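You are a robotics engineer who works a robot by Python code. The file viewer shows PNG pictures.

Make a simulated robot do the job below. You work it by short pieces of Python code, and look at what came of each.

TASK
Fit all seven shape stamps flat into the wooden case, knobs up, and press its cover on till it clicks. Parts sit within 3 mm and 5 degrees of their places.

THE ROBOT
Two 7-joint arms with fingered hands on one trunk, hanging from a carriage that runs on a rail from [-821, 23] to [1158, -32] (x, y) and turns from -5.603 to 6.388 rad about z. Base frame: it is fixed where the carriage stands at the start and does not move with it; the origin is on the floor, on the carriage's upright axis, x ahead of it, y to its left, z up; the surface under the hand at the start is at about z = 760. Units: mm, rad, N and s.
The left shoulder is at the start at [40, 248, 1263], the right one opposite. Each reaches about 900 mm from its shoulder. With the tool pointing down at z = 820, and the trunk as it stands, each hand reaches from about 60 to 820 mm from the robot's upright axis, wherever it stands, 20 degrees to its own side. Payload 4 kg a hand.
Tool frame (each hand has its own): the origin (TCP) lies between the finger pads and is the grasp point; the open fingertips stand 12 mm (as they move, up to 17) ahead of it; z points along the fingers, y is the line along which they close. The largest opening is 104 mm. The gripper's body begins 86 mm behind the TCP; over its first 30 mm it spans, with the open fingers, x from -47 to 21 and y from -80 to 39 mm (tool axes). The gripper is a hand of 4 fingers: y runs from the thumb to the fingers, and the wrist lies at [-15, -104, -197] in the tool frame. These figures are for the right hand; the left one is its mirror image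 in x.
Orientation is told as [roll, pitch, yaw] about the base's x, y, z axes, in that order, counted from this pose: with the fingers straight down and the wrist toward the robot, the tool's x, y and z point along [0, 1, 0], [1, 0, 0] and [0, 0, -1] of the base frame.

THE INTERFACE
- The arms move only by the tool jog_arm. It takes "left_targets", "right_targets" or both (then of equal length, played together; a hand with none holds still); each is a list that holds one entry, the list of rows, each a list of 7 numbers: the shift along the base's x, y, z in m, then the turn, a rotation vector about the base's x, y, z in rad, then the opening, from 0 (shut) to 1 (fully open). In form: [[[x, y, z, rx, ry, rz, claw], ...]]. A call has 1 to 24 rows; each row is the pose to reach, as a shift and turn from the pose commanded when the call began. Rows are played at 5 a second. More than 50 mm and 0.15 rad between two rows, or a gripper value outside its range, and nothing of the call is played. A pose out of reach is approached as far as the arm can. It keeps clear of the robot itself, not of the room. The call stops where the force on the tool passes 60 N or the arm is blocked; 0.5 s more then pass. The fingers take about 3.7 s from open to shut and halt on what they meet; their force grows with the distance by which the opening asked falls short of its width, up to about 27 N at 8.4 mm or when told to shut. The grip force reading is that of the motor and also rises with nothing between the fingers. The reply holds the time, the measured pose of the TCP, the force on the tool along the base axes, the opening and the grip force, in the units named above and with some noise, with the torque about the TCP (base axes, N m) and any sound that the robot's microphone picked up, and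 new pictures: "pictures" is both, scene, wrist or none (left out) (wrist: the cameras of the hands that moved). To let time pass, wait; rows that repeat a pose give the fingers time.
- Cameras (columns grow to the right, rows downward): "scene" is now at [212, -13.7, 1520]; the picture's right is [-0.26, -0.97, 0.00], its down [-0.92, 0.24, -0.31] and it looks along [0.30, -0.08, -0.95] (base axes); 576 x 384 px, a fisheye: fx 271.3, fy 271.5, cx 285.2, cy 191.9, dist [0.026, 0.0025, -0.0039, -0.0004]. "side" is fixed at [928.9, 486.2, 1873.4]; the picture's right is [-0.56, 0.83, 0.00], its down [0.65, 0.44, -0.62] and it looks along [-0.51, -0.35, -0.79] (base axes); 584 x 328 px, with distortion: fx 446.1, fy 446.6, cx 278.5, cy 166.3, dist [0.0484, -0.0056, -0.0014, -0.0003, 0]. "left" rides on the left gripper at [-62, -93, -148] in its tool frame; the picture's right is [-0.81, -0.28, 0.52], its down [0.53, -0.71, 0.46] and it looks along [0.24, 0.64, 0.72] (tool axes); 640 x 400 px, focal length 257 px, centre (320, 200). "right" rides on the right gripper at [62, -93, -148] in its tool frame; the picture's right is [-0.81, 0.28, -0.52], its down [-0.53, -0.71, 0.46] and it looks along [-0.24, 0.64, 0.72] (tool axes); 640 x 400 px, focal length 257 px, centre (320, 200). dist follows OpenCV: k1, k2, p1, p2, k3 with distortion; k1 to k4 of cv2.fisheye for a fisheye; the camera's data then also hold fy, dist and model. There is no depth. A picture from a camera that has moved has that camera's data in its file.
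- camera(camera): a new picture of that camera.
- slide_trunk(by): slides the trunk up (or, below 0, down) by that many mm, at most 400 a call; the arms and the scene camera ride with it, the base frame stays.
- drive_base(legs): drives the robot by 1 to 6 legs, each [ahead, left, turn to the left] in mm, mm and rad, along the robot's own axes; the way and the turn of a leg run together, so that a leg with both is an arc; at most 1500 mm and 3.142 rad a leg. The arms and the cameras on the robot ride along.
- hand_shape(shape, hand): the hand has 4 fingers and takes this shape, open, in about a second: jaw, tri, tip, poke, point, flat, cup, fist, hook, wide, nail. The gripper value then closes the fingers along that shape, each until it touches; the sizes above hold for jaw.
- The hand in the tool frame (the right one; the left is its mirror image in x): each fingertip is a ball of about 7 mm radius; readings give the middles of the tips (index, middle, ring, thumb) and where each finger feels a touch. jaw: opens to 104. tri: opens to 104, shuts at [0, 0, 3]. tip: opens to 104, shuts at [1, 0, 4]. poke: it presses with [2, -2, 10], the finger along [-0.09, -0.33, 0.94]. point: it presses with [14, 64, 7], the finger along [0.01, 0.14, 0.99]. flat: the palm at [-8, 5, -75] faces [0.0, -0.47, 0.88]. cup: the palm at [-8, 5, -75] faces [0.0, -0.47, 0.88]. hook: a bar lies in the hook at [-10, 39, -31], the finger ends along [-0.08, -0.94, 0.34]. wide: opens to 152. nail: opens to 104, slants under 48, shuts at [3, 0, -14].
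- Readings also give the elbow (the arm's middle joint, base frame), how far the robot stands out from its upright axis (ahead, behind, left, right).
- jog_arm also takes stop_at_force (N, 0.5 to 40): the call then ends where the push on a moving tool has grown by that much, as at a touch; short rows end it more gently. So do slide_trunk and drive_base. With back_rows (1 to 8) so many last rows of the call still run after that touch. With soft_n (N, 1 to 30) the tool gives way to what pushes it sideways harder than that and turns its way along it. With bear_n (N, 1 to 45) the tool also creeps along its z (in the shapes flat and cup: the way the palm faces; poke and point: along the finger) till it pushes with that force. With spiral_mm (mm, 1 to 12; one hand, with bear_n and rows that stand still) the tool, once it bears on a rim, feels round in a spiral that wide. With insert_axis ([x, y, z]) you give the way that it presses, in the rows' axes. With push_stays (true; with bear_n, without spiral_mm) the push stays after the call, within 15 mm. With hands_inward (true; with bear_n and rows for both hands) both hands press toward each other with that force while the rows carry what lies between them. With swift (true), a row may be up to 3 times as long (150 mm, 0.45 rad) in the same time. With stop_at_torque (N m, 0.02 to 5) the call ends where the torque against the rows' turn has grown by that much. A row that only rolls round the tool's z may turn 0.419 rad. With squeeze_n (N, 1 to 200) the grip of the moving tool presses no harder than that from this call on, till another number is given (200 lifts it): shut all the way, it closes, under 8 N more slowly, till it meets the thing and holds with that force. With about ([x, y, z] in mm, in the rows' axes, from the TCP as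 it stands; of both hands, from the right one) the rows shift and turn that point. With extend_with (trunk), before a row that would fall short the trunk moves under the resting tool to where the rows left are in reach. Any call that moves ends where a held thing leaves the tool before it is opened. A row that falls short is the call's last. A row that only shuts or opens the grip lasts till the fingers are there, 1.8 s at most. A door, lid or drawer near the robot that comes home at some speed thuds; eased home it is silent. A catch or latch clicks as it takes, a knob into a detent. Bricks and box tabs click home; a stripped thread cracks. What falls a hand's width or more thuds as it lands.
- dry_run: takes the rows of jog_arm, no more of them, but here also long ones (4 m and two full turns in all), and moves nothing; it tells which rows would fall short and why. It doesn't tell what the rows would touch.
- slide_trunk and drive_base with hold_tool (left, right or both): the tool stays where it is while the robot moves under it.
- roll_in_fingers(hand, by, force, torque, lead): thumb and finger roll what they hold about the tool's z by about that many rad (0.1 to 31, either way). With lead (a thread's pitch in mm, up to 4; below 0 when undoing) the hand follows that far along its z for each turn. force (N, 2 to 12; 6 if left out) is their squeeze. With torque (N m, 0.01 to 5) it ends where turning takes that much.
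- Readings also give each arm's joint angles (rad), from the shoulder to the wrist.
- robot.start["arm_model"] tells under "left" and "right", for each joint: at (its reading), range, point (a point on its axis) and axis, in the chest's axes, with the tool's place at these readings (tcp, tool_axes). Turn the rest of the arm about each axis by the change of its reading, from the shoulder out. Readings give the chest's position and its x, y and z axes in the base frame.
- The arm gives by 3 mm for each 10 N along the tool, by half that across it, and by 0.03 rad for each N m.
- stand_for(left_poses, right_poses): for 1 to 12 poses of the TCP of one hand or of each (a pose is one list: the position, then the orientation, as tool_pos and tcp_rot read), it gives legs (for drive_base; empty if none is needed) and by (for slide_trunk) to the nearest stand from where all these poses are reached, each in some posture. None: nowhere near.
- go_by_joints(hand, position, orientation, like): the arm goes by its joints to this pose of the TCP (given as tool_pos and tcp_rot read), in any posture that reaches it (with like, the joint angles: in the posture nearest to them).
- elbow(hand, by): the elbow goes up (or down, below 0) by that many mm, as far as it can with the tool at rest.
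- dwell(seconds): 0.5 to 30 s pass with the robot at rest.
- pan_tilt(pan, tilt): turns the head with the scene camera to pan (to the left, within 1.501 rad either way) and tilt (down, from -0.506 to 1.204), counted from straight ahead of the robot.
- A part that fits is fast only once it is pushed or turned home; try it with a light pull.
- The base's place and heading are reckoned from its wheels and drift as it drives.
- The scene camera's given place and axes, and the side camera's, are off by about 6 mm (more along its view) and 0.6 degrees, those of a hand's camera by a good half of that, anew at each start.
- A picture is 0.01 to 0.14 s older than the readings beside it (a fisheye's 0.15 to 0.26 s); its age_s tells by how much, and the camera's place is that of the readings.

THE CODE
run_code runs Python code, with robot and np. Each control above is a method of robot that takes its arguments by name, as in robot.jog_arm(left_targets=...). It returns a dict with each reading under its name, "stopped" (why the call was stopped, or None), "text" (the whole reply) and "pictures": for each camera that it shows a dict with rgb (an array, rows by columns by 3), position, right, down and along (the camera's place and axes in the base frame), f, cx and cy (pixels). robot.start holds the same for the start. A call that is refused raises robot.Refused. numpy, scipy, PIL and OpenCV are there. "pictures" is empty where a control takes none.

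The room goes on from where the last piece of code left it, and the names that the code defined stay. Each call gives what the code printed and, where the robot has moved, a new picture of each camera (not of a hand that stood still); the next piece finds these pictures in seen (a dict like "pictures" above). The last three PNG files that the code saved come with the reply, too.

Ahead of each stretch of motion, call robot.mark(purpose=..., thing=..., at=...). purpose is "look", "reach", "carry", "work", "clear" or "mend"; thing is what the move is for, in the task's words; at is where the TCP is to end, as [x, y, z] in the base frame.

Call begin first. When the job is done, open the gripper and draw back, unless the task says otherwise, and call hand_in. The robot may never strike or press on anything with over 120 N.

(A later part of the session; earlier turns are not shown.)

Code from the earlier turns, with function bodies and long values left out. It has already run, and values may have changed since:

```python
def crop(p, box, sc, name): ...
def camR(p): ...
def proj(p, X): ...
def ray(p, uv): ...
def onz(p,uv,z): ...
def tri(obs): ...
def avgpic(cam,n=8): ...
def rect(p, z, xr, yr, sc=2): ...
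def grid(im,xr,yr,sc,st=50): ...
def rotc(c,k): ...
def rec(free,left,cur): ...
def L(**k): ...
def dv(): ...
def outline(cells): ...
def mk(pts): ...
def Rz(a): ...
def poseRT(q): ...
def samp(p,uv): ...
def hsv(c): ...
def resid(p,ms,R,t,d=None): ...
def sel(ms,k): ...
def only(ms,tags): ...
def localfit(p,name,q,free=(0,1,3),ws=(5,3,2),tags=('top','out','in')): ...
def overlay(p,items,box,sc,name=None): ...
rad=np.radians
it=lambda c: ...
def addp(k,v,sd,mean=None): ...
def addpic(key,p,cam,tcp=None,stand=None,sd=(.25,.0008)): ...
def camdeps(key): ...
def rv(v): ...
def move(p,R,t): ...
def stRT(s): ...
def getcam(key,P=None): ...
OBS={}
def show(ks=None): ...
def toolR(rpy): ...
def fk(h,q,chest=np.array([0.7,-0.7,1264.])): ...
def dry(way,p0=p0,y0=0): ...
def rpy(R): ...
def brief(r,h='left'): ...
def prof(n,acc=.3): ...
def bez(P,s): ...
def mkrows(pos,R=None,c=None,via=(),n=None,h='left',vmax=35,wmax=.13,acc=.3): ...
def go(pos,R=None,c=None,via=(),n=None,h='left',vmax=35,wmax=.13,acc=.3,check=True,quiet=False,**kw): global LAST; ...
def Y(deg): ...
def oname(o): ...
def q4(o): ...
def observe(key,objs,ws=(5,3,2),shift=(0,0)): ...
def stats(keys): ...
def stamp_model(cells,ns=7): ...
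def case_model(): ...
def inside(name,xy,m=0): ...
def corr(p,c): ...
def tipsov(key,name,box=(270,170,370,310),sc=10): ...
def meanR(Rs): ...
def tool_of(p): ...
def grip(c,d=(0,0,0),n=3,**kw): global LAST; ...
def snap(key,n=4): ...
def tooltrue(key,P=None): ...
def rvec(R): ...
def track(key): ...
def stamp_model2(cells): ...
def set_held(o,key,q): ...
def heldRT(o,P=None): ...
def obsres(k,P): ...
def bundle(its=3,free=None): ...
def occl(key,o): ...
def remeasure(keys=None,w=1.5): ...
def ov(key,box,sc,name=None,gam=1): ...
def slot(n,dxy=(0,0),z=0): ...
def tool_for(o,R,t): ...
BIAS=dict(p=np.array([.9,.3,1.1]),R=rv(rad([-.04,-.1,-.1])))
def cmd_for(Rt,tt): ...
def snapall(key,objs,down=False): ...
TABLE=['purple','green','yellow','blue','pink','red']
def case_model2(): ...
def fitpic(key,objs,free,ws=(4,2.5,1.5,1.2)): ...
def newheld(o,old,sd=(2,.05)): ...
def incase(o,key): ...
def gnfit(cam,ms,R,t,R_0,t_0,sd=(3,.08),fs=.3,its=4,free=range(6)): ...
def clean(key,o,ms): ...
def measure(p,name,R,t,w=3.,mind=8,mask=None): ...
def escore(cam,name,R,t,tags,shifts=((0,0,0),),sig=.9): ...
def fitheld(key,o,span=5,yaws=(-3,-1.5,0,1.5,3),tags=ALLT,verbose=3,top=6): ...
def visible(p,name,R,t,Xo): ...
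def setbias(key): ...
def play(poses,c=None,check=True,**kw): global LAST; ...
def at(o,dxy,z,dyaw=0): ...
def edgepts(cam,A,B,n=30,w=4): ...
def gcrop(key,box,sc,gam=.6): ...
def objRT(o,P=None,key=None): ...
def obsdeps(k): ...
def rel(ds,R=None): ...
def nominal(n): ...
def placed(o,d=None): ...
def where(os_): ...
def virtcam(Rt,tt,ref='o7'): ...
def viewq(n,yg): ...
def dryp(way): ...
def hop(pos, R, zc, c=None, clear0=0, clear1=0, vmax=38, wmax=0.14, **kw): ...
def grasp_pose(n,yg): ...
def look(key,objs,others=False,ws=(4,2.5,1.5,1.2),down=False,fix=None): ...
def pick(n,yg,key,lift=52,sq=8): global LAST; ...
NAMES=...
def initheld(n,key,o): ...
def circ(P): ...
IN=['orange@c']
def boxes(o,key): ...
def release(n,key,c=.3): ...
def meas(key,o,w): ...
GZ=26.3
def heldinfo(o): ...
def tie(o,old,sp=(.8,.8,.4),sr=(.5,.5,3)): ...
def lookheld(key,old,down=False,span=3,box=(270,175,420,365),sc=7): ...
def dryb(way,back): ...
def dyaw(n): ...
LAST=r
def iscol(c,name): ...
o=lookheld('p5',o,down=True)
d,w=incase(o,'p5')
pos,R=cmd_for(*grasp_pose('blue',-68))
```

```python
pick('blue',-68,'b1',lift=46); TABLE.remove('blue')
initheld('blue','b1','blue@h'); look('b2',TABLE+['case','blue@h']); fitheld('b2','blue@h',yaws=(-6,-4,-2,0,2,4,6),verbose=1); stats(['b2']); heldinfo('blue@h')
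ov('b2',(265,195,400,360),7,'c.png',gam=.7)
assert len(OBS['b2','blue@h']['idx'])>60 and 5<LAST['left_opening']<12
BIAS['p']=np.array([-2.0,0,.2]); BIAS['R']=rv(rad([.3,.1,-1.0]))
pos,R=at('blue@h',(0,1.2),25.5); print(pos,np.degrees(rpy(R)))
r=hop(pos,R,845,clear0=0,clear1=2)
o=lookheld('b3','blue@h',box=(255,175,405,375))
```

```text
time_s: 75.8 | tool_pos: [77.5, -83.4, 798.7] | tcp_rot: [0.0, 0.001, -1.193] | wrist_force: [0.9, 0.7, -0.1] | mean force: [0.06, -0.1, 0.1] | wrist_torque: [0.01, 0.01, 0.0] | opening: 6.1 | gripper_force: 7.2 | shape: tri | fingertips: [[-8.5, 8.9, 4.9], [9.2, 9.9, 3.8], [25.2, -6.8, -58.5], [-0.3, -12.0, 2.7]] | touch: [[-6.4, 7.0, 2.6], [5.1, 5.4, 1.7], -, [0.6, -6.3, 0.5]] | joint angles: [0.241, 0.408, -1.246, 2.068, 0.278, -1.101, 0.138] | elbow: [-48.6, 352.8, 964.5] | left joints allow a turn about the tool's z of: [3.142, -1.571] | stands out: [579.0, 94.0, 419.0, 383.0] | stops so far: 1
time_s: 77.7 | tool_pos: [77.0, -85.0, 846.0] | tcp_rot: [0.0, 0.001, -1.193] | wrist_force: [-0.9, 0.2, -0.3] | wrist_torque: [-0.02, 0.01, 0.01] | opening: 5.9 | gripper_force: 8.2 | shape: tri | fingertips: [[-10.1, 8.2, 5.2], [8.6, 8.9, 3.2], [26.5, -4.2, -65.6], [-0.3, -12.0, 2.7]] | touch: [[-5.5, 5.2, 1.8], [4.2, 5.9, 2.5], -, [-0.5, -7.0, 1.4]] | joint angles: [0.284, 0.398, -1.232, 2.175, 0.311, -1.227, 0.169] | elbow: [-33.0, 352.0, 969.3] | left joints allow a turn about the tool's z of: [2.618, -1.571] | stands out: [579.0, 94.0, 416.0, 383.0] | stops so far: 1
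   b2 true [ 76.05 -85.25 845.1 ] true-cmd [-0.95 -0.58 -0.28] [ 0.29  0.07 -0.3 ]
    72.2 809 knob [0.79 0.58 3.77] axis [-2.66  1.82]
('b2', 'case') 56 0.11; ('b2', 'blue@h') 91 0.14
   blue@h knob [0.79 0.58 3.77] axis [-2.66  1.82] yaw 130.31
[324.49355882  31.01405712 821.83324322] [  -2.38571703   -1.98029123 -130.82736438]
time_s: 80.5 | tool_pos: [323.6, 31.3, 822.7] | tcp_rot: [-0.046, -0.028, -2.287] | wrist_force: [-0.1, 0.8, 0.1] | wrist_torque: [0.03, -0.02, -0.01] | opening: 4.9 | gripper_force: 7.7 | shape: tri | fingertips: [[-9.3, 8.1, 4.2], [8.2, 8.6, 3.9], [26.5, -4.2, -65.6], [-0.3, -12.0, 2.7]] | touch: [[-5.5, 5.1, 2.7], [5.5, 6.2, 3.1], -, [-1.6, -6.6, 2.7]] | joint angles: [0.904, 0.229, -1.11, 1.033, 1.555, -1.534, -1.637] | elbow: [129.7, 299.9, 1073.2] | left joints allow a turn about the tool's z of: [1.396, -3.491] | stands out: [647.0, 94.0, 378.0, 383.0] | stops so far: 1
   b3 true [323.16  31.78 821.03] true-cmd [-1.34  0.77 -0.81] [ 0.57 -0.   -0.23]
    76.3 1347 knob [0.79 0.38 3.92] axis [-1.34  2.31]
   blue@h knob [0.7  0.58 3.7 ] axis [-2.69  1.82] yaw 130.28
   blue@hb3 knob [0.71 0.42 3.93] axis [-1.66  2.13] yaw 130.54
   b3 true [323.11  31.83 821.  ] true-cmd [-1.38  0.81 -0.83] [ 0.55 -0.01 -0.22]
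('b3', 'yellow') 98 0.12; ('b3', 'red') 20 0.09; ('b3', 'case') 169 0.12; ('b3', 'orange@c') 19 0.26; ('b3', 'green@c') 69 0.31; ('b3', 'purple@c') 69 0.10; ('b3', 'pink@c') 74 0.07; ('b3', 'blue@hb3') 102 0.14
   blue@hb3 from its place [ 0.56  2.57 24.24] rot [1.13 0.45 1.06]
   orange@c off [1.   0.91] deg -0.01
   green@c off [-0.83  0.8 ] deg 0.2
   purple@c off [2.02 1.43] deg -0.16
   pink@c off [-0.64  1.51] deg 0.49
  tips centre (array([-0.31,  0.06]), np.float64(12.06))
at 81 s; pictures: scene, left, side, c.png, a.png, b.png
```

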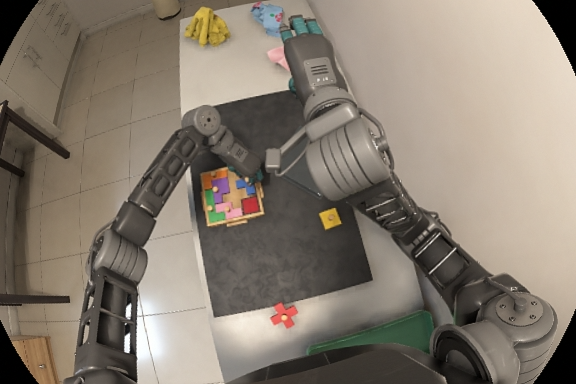

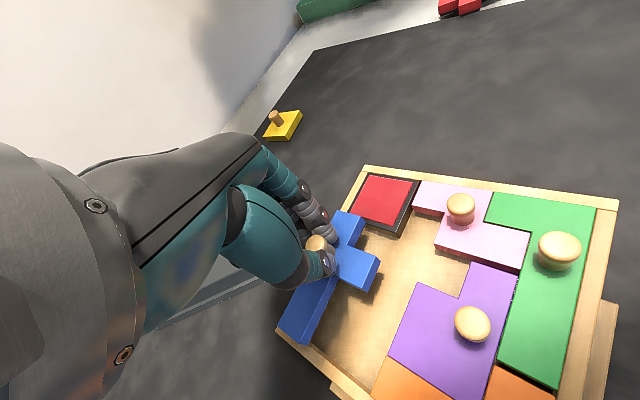

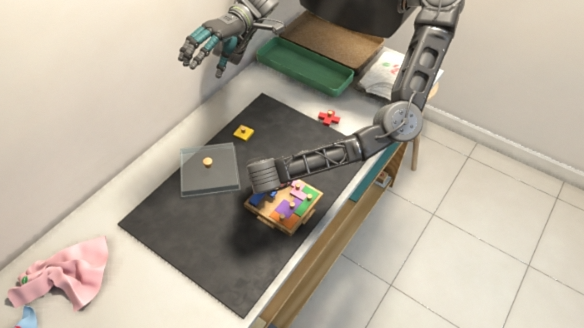

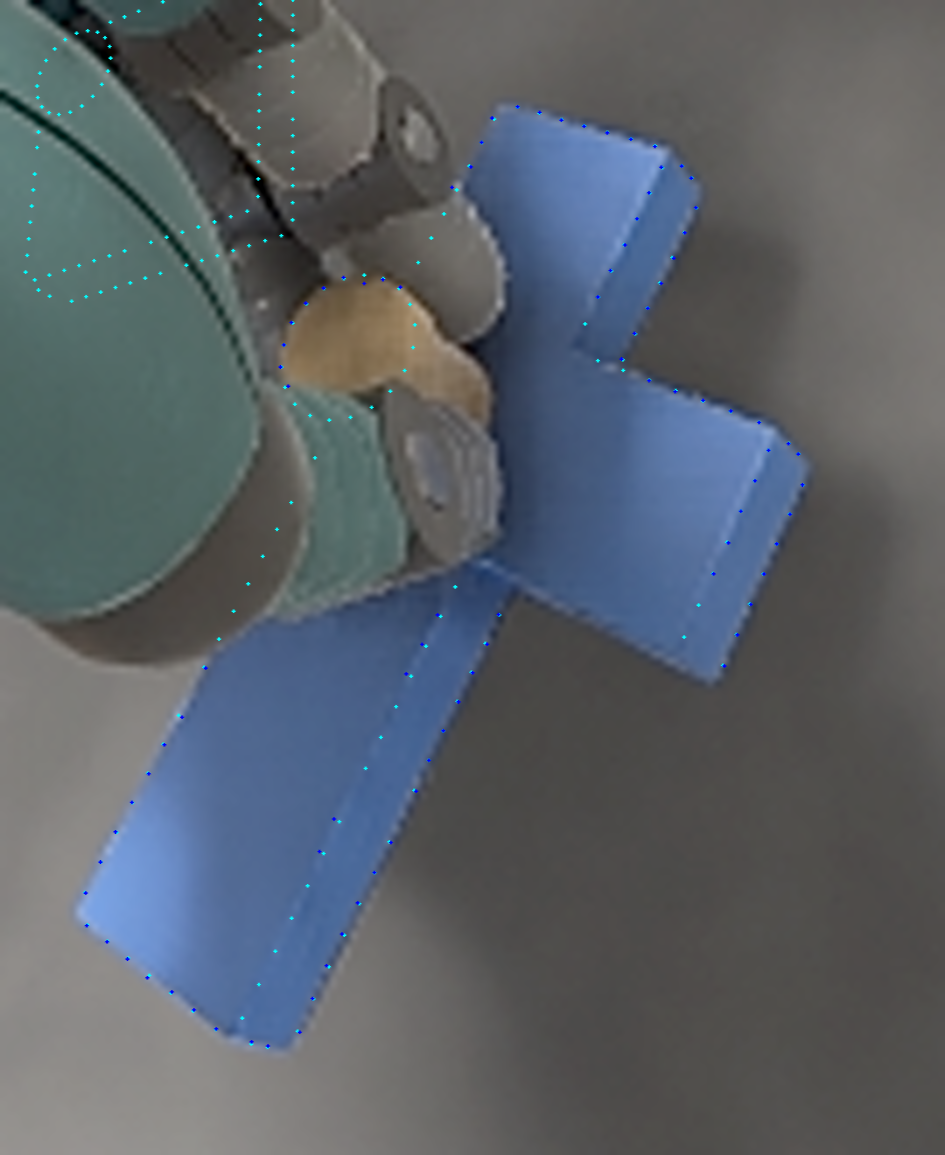

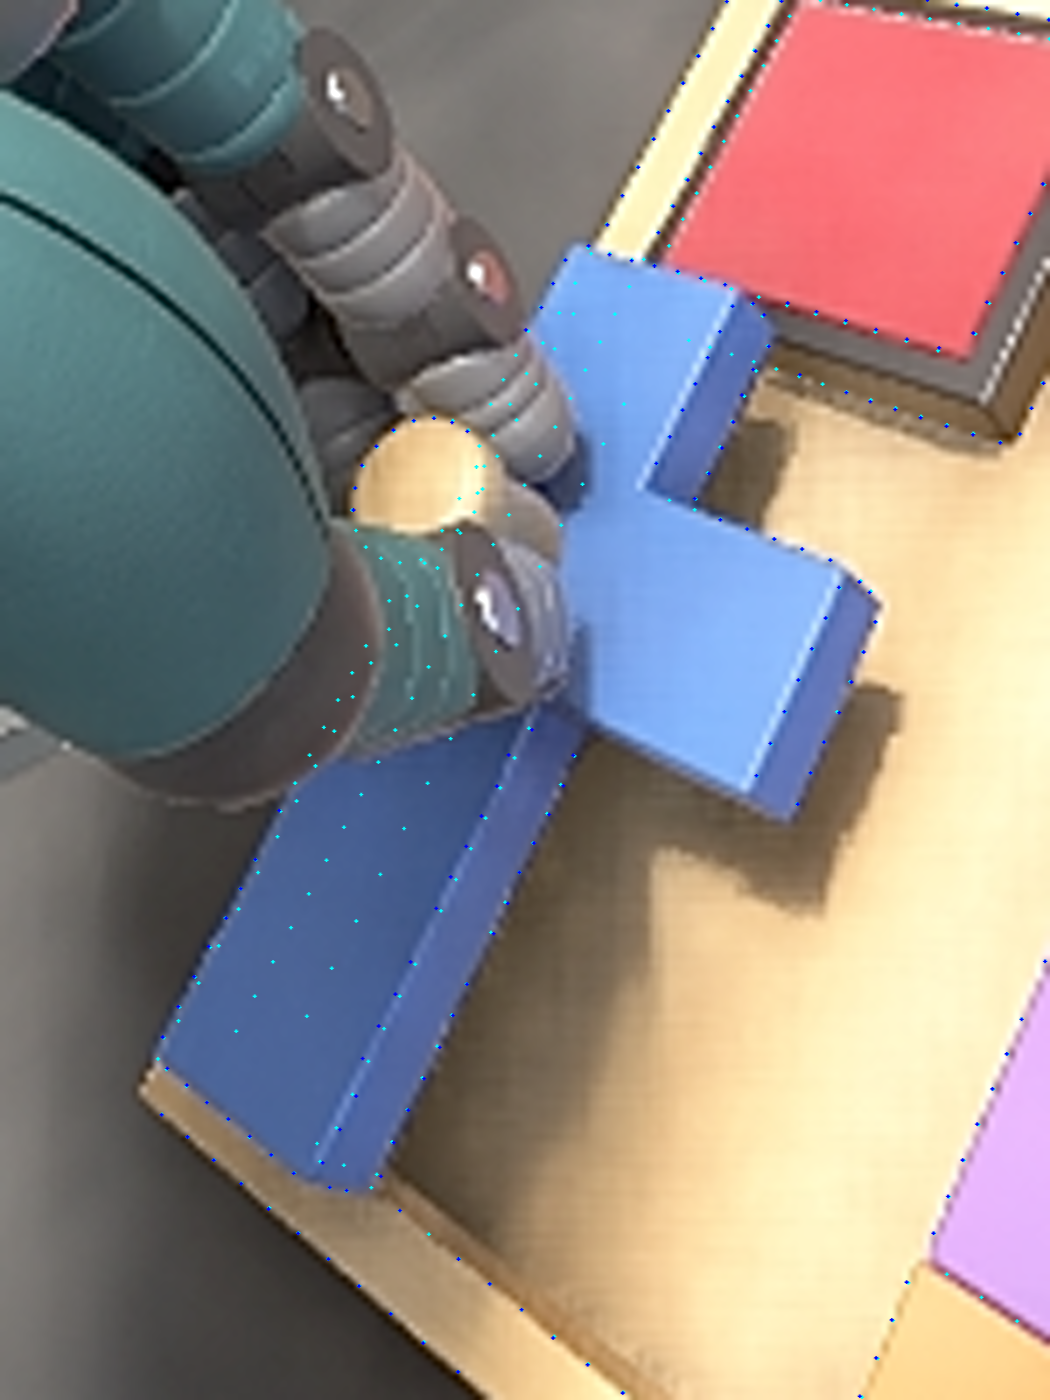

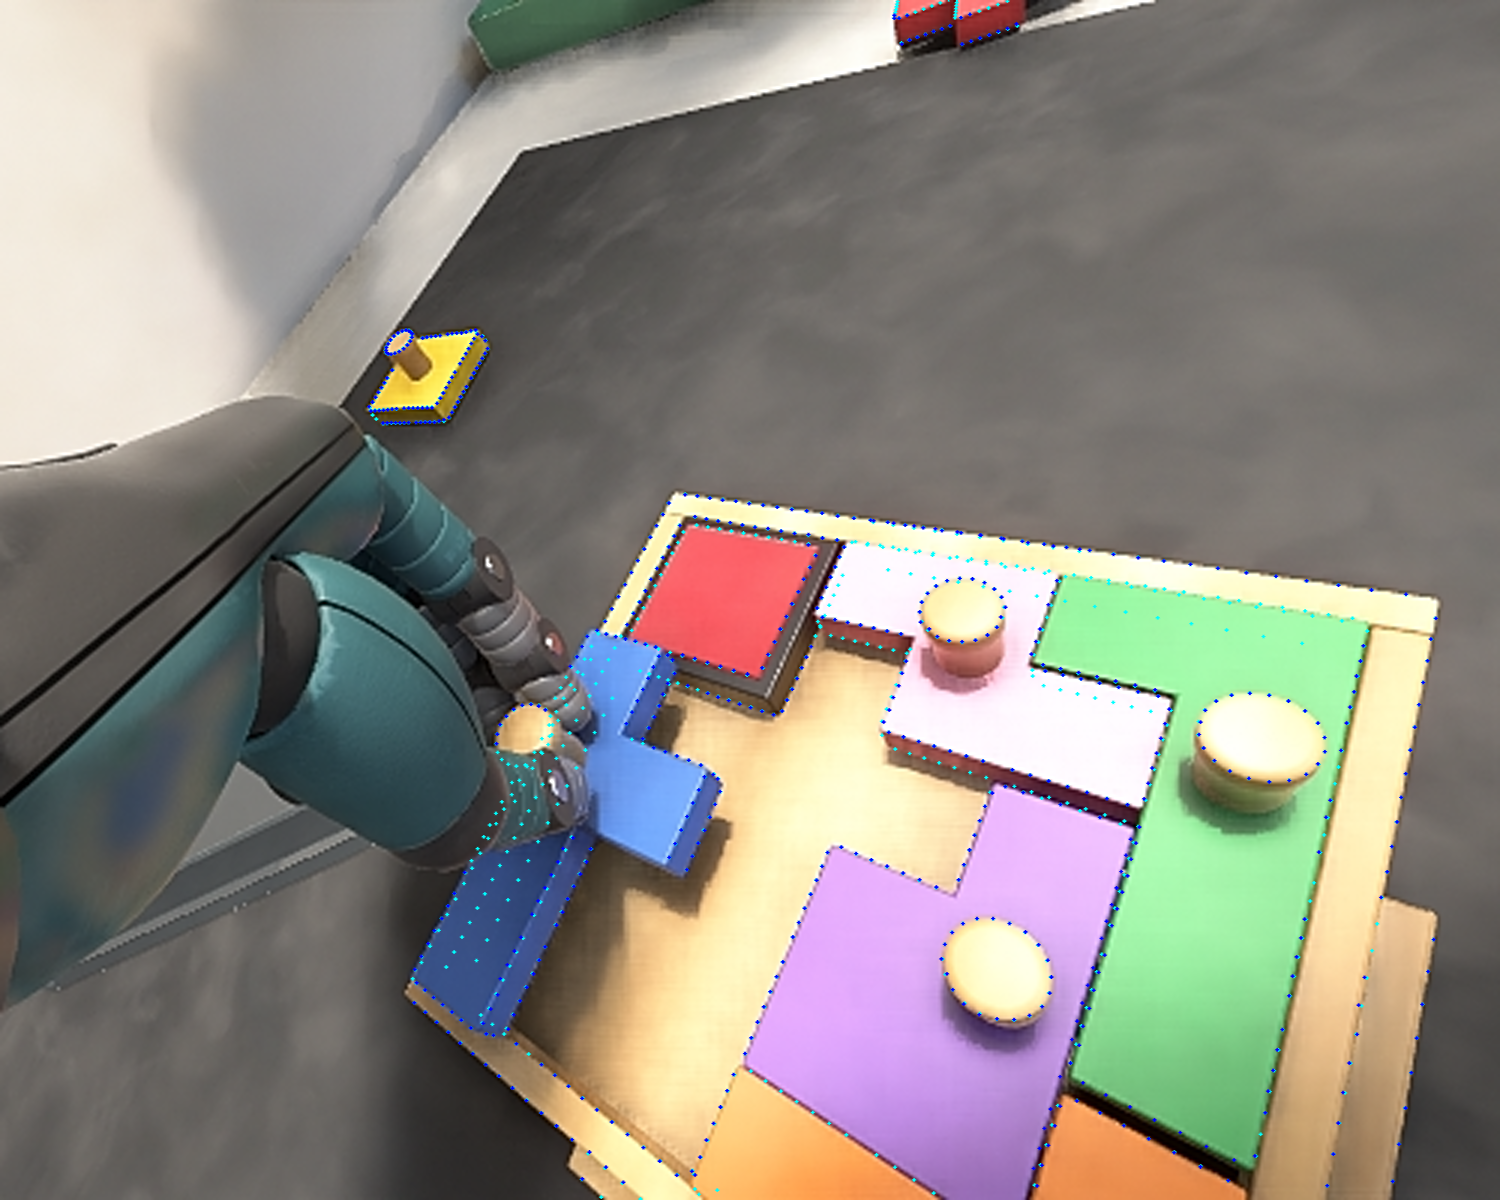

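```python
setbias('b3')
r=play([at(o,(-.2,1.2),z) for z in(23.7,22,19,15.5,12,9.4)],stop_at_force=3)
o=lookheld('b4',o,down=True,box=(255,175,405,375))
```

```text
time_s: 82.1 | tool_pos: [321.8, 29.5, 806.9] | tcp_rot: [-0.028, -0.045, -2.306] | wrist_force: [-0.5, 0.0, -0.3] | wrist_torque: [0.03, -0.01, -0.01] | opening: 4.9 | gripper_force: 7.7 | shape: tri | fingertips: [[-9.3, 8.1, 4.2], [8.2, 8.6, 3.9], [26.5, -4.2, -65.6], [-0.3, -12.0, 2.7]] | touch: [[-5.7, 5.3, 2.4], [5.4, 5.9, 3.1], -, [-1.0, -7.1, 1.8]] | joint angles: [0.887, 0.215, -1.107, 0.995, 1.553, -1.52, -1.696] | elbow: [127.9, 296.3, 1070.5] | left joints allow a turn about the tool's z of: [1.396, -3.665] | stands out: [646.0, 94.0, 373.0, 383.0] | stops so far: 1
   b4 true [321.77  30.43 806.75] true-cmd [-1.76  0.29 -0.23] [ 0.33  0.22 -0.24]
    60.2 1046 knob [0.73 0.39 3.97] axis [-1.38  2.35]
   blue@hb3 knob [0.78 0.45 3.92] axis [-1.66  2.13] yaw 130.58
   blue@hb4 knob [0.83 0.35 3.97] axis [-1.17  2.37] yaw 130.83
   b4 true [321.8   30.42 806.73] true-cmd [-1.73  0.28 -0.25] [ 0.33  0.22 -0.24]
('b4', 'yellow') 96 0.11; ('b4', 'case') 171 0.11; ('b4', 'orange@c') 17 0.19; ('b4', 'green@c') 68 0.20; ('b4', 'purple@c') 71 0.08; ('b4', 'pink@c') 76 0.07; ('b4', 'blue@hb4') 61 0.12
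   blue@hb4 from its place [-0.65  0.78  9.9 ] rot [0.27 0.44 0.24]
   orange@c off [0.97 0.87] deg -0.04
   green@c off [-0.82  0.75] deg 0.18
   purple@c off [2.01 1.4 ] deg -0.16
   pink@c off [-0.61  1.49] deg 0.53
  tips centre (array([-0.31,  0.06]), np.float64(12.06))
at 82 s; pictures: scene, left, side, a.png, b.png
```

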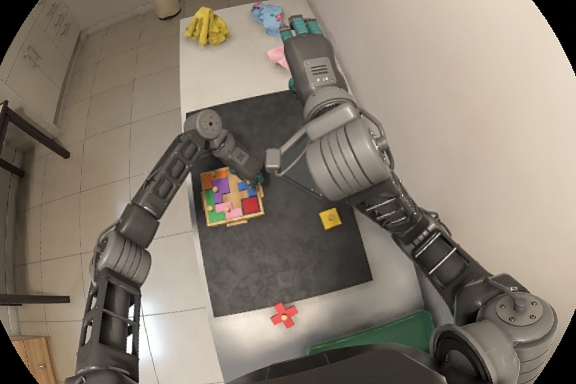

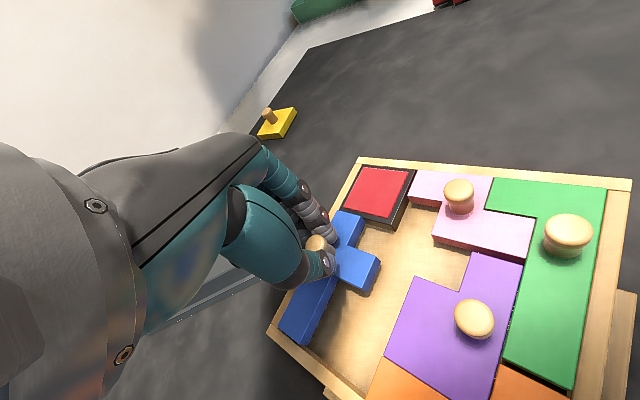

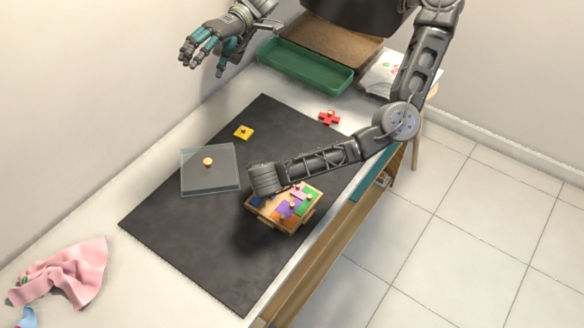

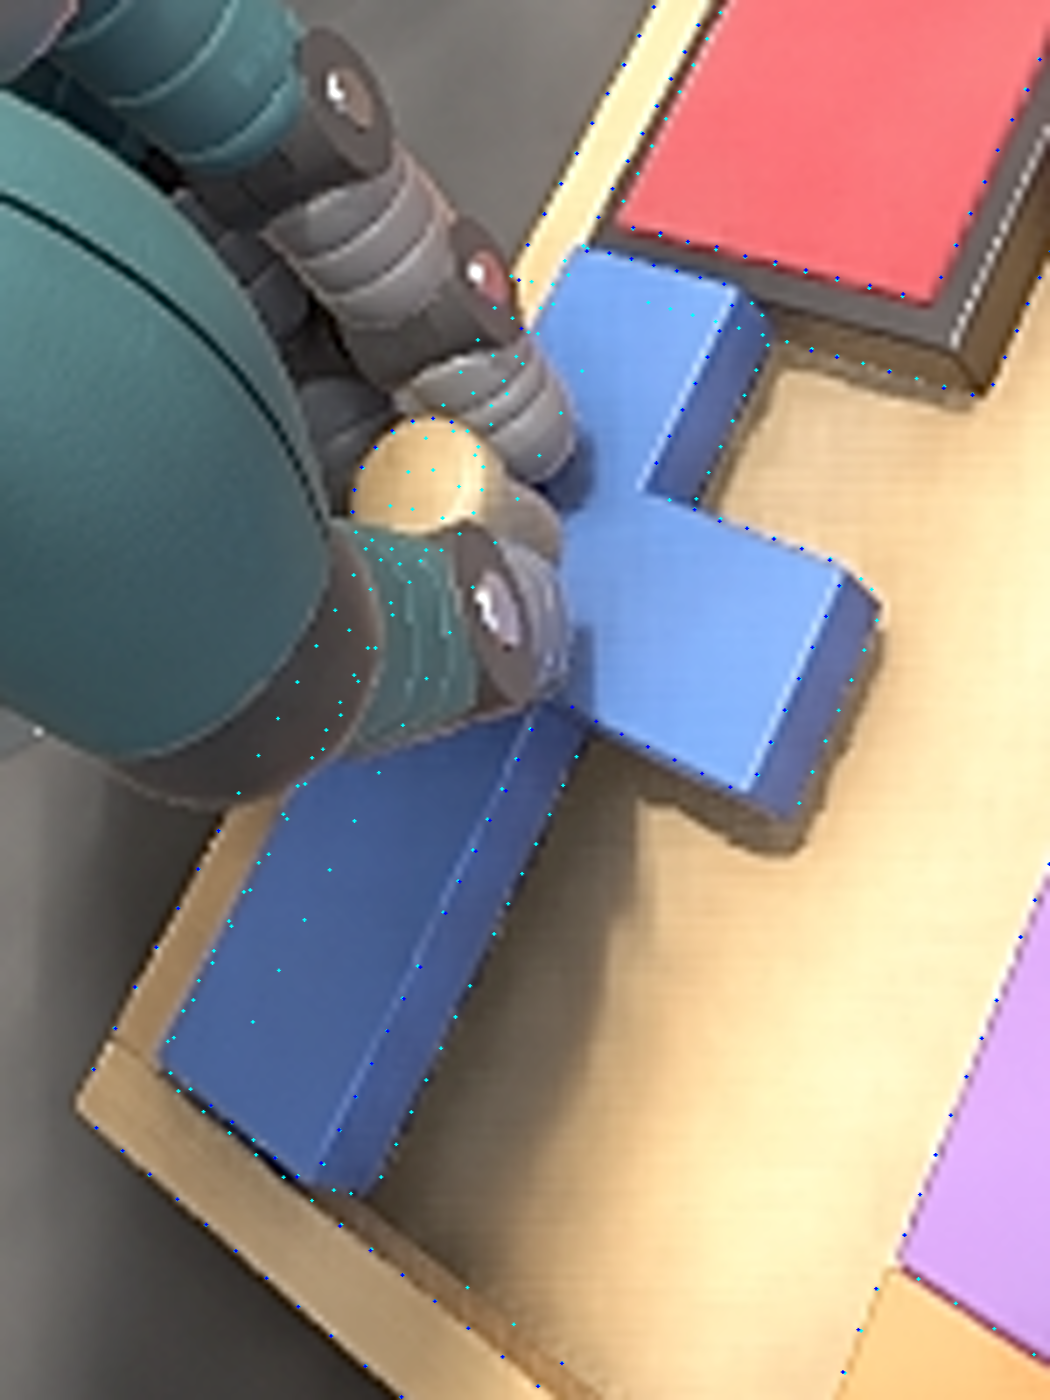

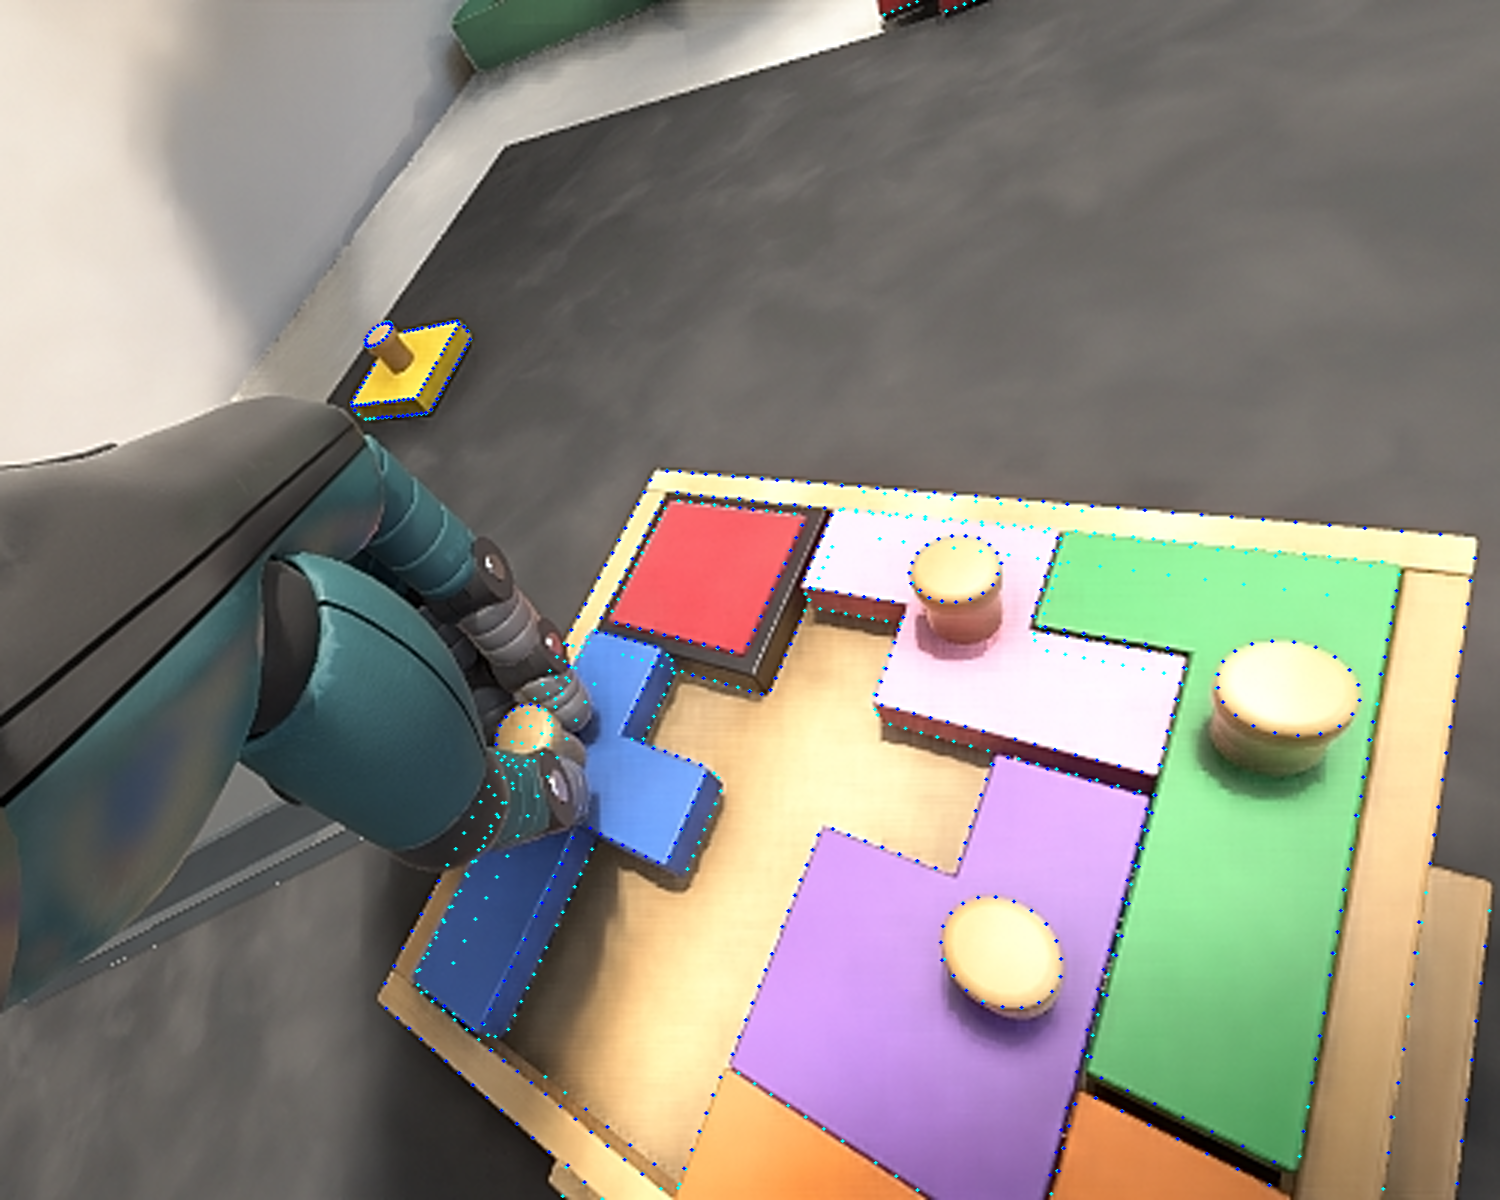

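```python
r=play(rel([(.3,-1.2,-.6),(.5,-2.2,-1.6)]),check=False)
o=lookheld('b5',o,down=True,box=(255,175,405,375))
d,w=incase(o,'b5')
if abs(d[0]+.2)<.5 and d[1]<-.7 and abs(w[2])<1 and d[2]<9: release('blue','b6',c=.23)
```

```text
time_s: 82.8 | tool_pos: [321.5, 26.7, 805.8] | tcp_rot: [-0.028, -0.045, -2.306] | wrist_force: [0.3, 0.9, -0.9] | wrist_torque: [0.02, -0.01, -0.01] | opening: 4.8 | gripper_force: 7.6 | shape: tri | fingertips: [[-9.3, 8.1, 4.2], [8.2, 8.6, 3.9], [26.5, -4.2, -65.6], [-0.3, -12.0, 2.7]] | touch: [[-6.1, 5.1, 2.8], [4.8, 6.4, 3.3], -, [-0.8, -7.4, 1.4]] | joint angles: [0.888, 0.208, -1.108, 0.984, 1.552, -1.518, -1.7] | elbow: [131.0, 294.9, 1069.2] | left joints allow a turn about the tool's z of: [1.396, -3.665] | stands out: [646.0, 94.0, 371.0, 383.0] | stops so far: 1
   b5 true [321.89  28.4  805.16] true-cmd [-2.14  0.46 -0.22] [ 0.35  0.25 -0.2 ]
    61.8 1081 knob [0.7  0.3  3.84] axis [-1.12  2.66]
   blue@hb4 knob [0.87 0.4  3.99] axis [-1.15  2.38] yaw 130.86
   blue@hb5 knob [0.8  0.31 3.92] axis [-0.87  2.71] yaw 130.9
   b5 true [321.91  28.4  805.17] true-cmd [-2.12  0.46 -0.21] [ 0.35  0.24 -0.2 ]
('b5', 'yellow') 98 0.10; ('b5', 'case') 160 0.08; ('b5', 'orange@c') 16 0.29; ('b5', 'green@c') 61 0.16; ('b5', 'purple@c') 70 0.08; ('b5', 'pink@c') 75 0.07; ('b5', 'blue@hb5') 61 0.10
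   blue@hb5 from its place [-0.51 -0.94  8.39] rot [0.75 0.47 0.32]
   orange@c off [0.94 0.85] deg -0.06
   green@c off [-0.83  0.74] deg 0.18
   purple@c off [1.99 1.39] deg -0.17
   pink@c off [-0.59  1.48] deg 0.55
  tips centre (array([-0.31,  0.06]), np.float64(12.06))
   blue@hb5 from its place [-0.51 -0.94  8.39] rot [0.75 0.47 0.32]
time_s: 84.2 | tool_pos: [321.6, 26.7, 805.8] | tcp_rot: [-0.028, -0.045, -2.306] | wrist_force: [-0.3, 0.3, 0.7] | mean force: [-0.14, 0.28, -0.37] | wrist_torque: [0.0, 0.01, -0.01] | opening: 24.7 | gripper_force: 0.1 | shape: tri | fingertips: [[-7.6, 19.7, 4.6], [7.6, 20.0, 4.0], [25.0, -7.5, -56.6], [-0.2, -20.2, 3.4]] | joint angles: [0.887, 0.208, -1.108, 0.986, 1.552, -1.517, -1.7] | elbow: [129.9, 292.0, 1068.8] | left joints allow a turn about the tool's z of: [1.396, -3.665] | stands out: [646.0, 94.0, 371.0, 383.0] | stops so far: 1
   b6 true [322.04  28.37 805.22] true-cmd [-1.99  0.43 -0.16] [ 0.34  0.2  -0.19]
('b6', 'yellow') 98 0.12; ('b6', 'case') 162 0.10; ('b6', 'orange@c') 16 0.32; ('b6', 'green@c') 61 0.17; ('b6', 'purple@c') 71 0.09; ('b6', 'pink@c') 75 0.08; ('b6', 'blue@c') 65 0.16
   orange@c off [0.92 0.84] deg -0.07
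   green@c off [-0.83  0.73] deg 0.19
   purple@c off [1.98 1.39] deg -0.17
   pink@c off [-0.59  1.48] deg 0.56
   blue@c off [ 0.16 -0.84] deg 0.33
rest [8.15] +- [0.08]
o_case [311.65  91.69  -1.54] +- [0.17 0.18 0.06]
at 84 s; pictures: scene, left, side, b.png, a.png
```

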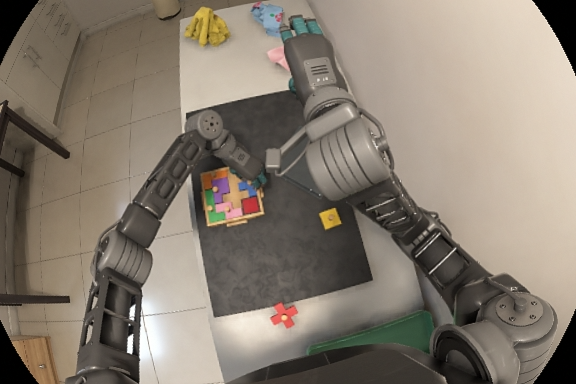

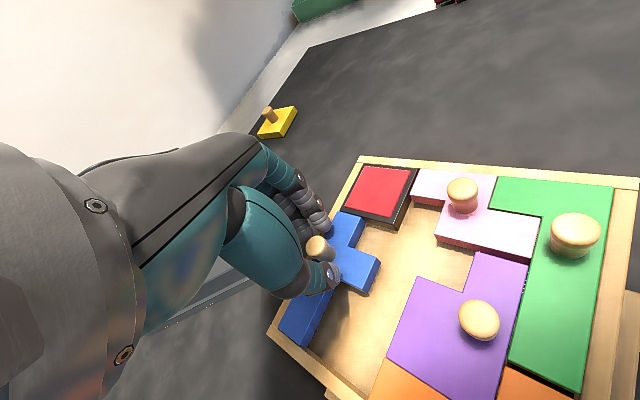

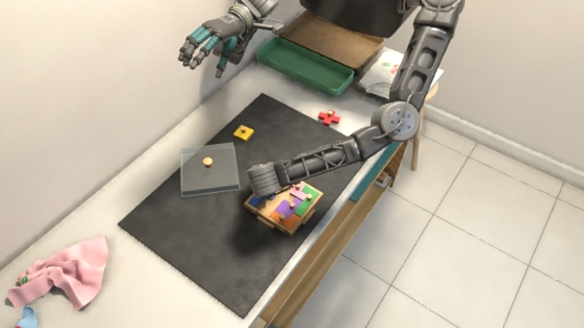

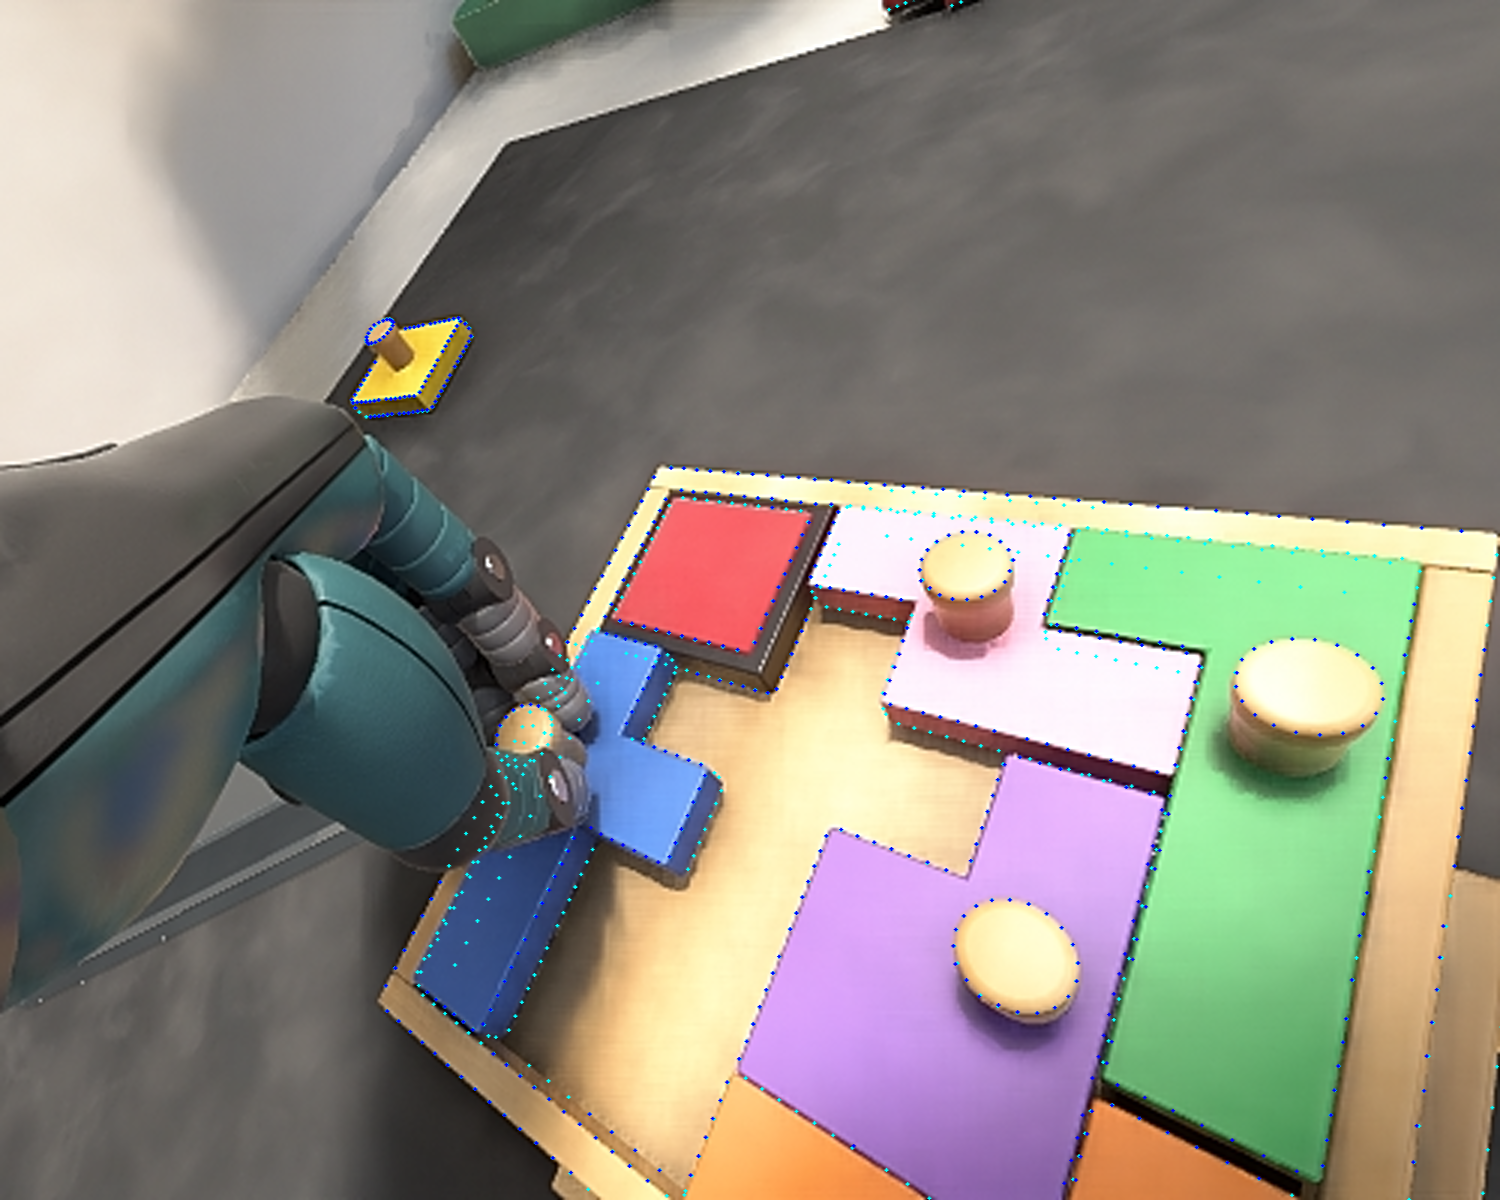

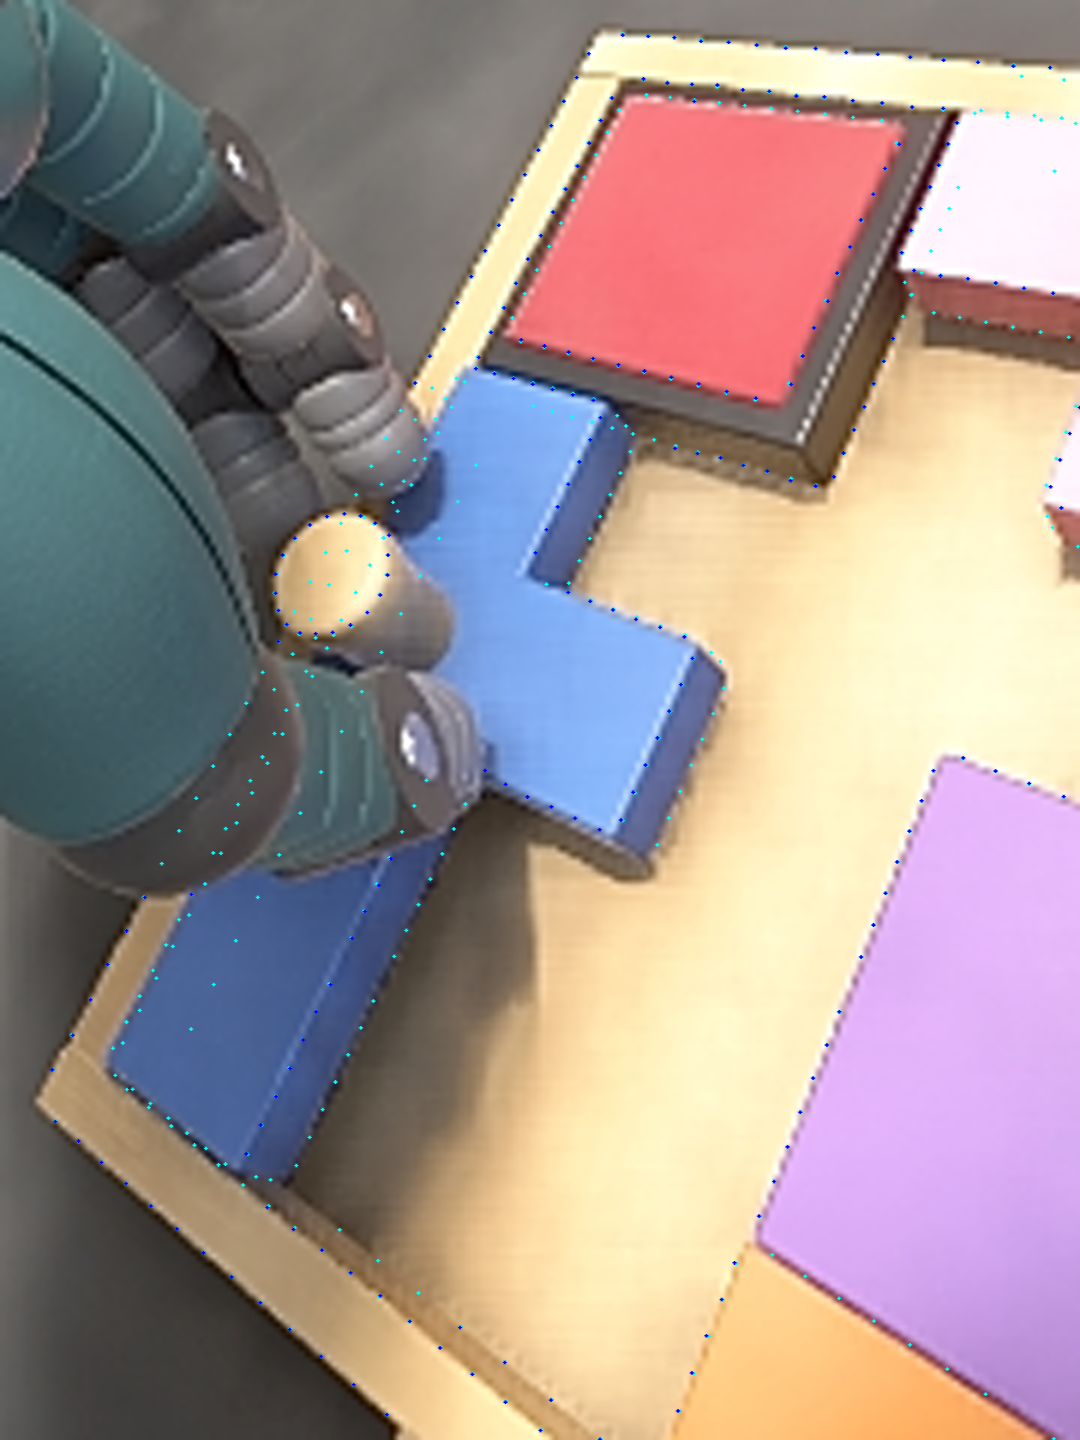

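```python
def grasp_pose(n,yg):
    Ro,to=objRT(n); z=Ro[:,2]; ax=np.cross([0,0,1],z); Rl=rv(ax) ; R=Rl@Y(yg); return R,to+z*GZ-R@np.array([.6,-.3,0])
BIAS['p']=np.array([-1.6,0,-.5]); BIAS['R']=rv(rad([.35,.1,-.25]))
pos,R=cmd_for(*grasp_pose('red',-135)); print(pos,np.degrees(rpy(R)))
robot.mark(purpose='reach',thing=NAMES['red'],at=pos.tolist())
r=hop(pos+[0,0,1],R,840,c=.33,clear0=2,clear1=2)
look('r1',TABLE+['case']+IN,others=True); bundle(2); remeasure(['r1'],1.2); bundle(2); stats(['r1']); track('r1'); show(['o_red'])
print('to go',(grasp_pose('red',-135)[1]-tooltrue('r1')[1]).round(2))
ov('r1',(140,0,640,400),3,'a.png');
```

```text
[-61.96948285  28.07374698 795.31188613] [   5.69304803    5.21719882 -134.46708724]
time_s: 87.9 | tool_pos: [-63.0, 27.5, 796.1] | tcp_rot: [0.091, 0.099, -2.35] | wrist_force: [-0.2, 0.0, -0.5] | wrist_torque: [-0.02, -0.01, 0.01] | opening: 33.5 | gripper_force: 0.1 | shape: tri | fingertips: [[-7.8, 24.1, 3.8], [8.4, 25.9, 4.0], [25.0, -7.5, -56.6], [-0.1, -24.8, 3.8]] | joint angles: [0.347, 0.714, -1.48, 2.307, 0.778, -1.197, -0.93] | elbow: [-38.8, 444.9, 1016.9] | left joints allow a turn about the tool's z of: [3.491, -3.316] | stands out: [579.0, 94.0, 504.0, 383.0] | stops so far: 1
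   r1 true [-63.04  29.81 795.34] true-cmd [-1.07  1.73 -0.97] [ 0.72  0.1  -0.13]
('r1', 'yellow') 21 0.03; ('r1', 'red') 82 0.22
   r1 true [-63.36  29.64 795.28] true-cmd [-1.39  1.57 -1.03] [ 0.71  0.11 -0.09]
o_red [-59.7   27.69 768.71  14.     0.05  -7.75] +- [0.46 0.47 0.26 0.14 0.11 0.11]
to go [-0.52 -1.77 -0.6 ]
at 88 s; pictures: scene, left, side, a.png
```

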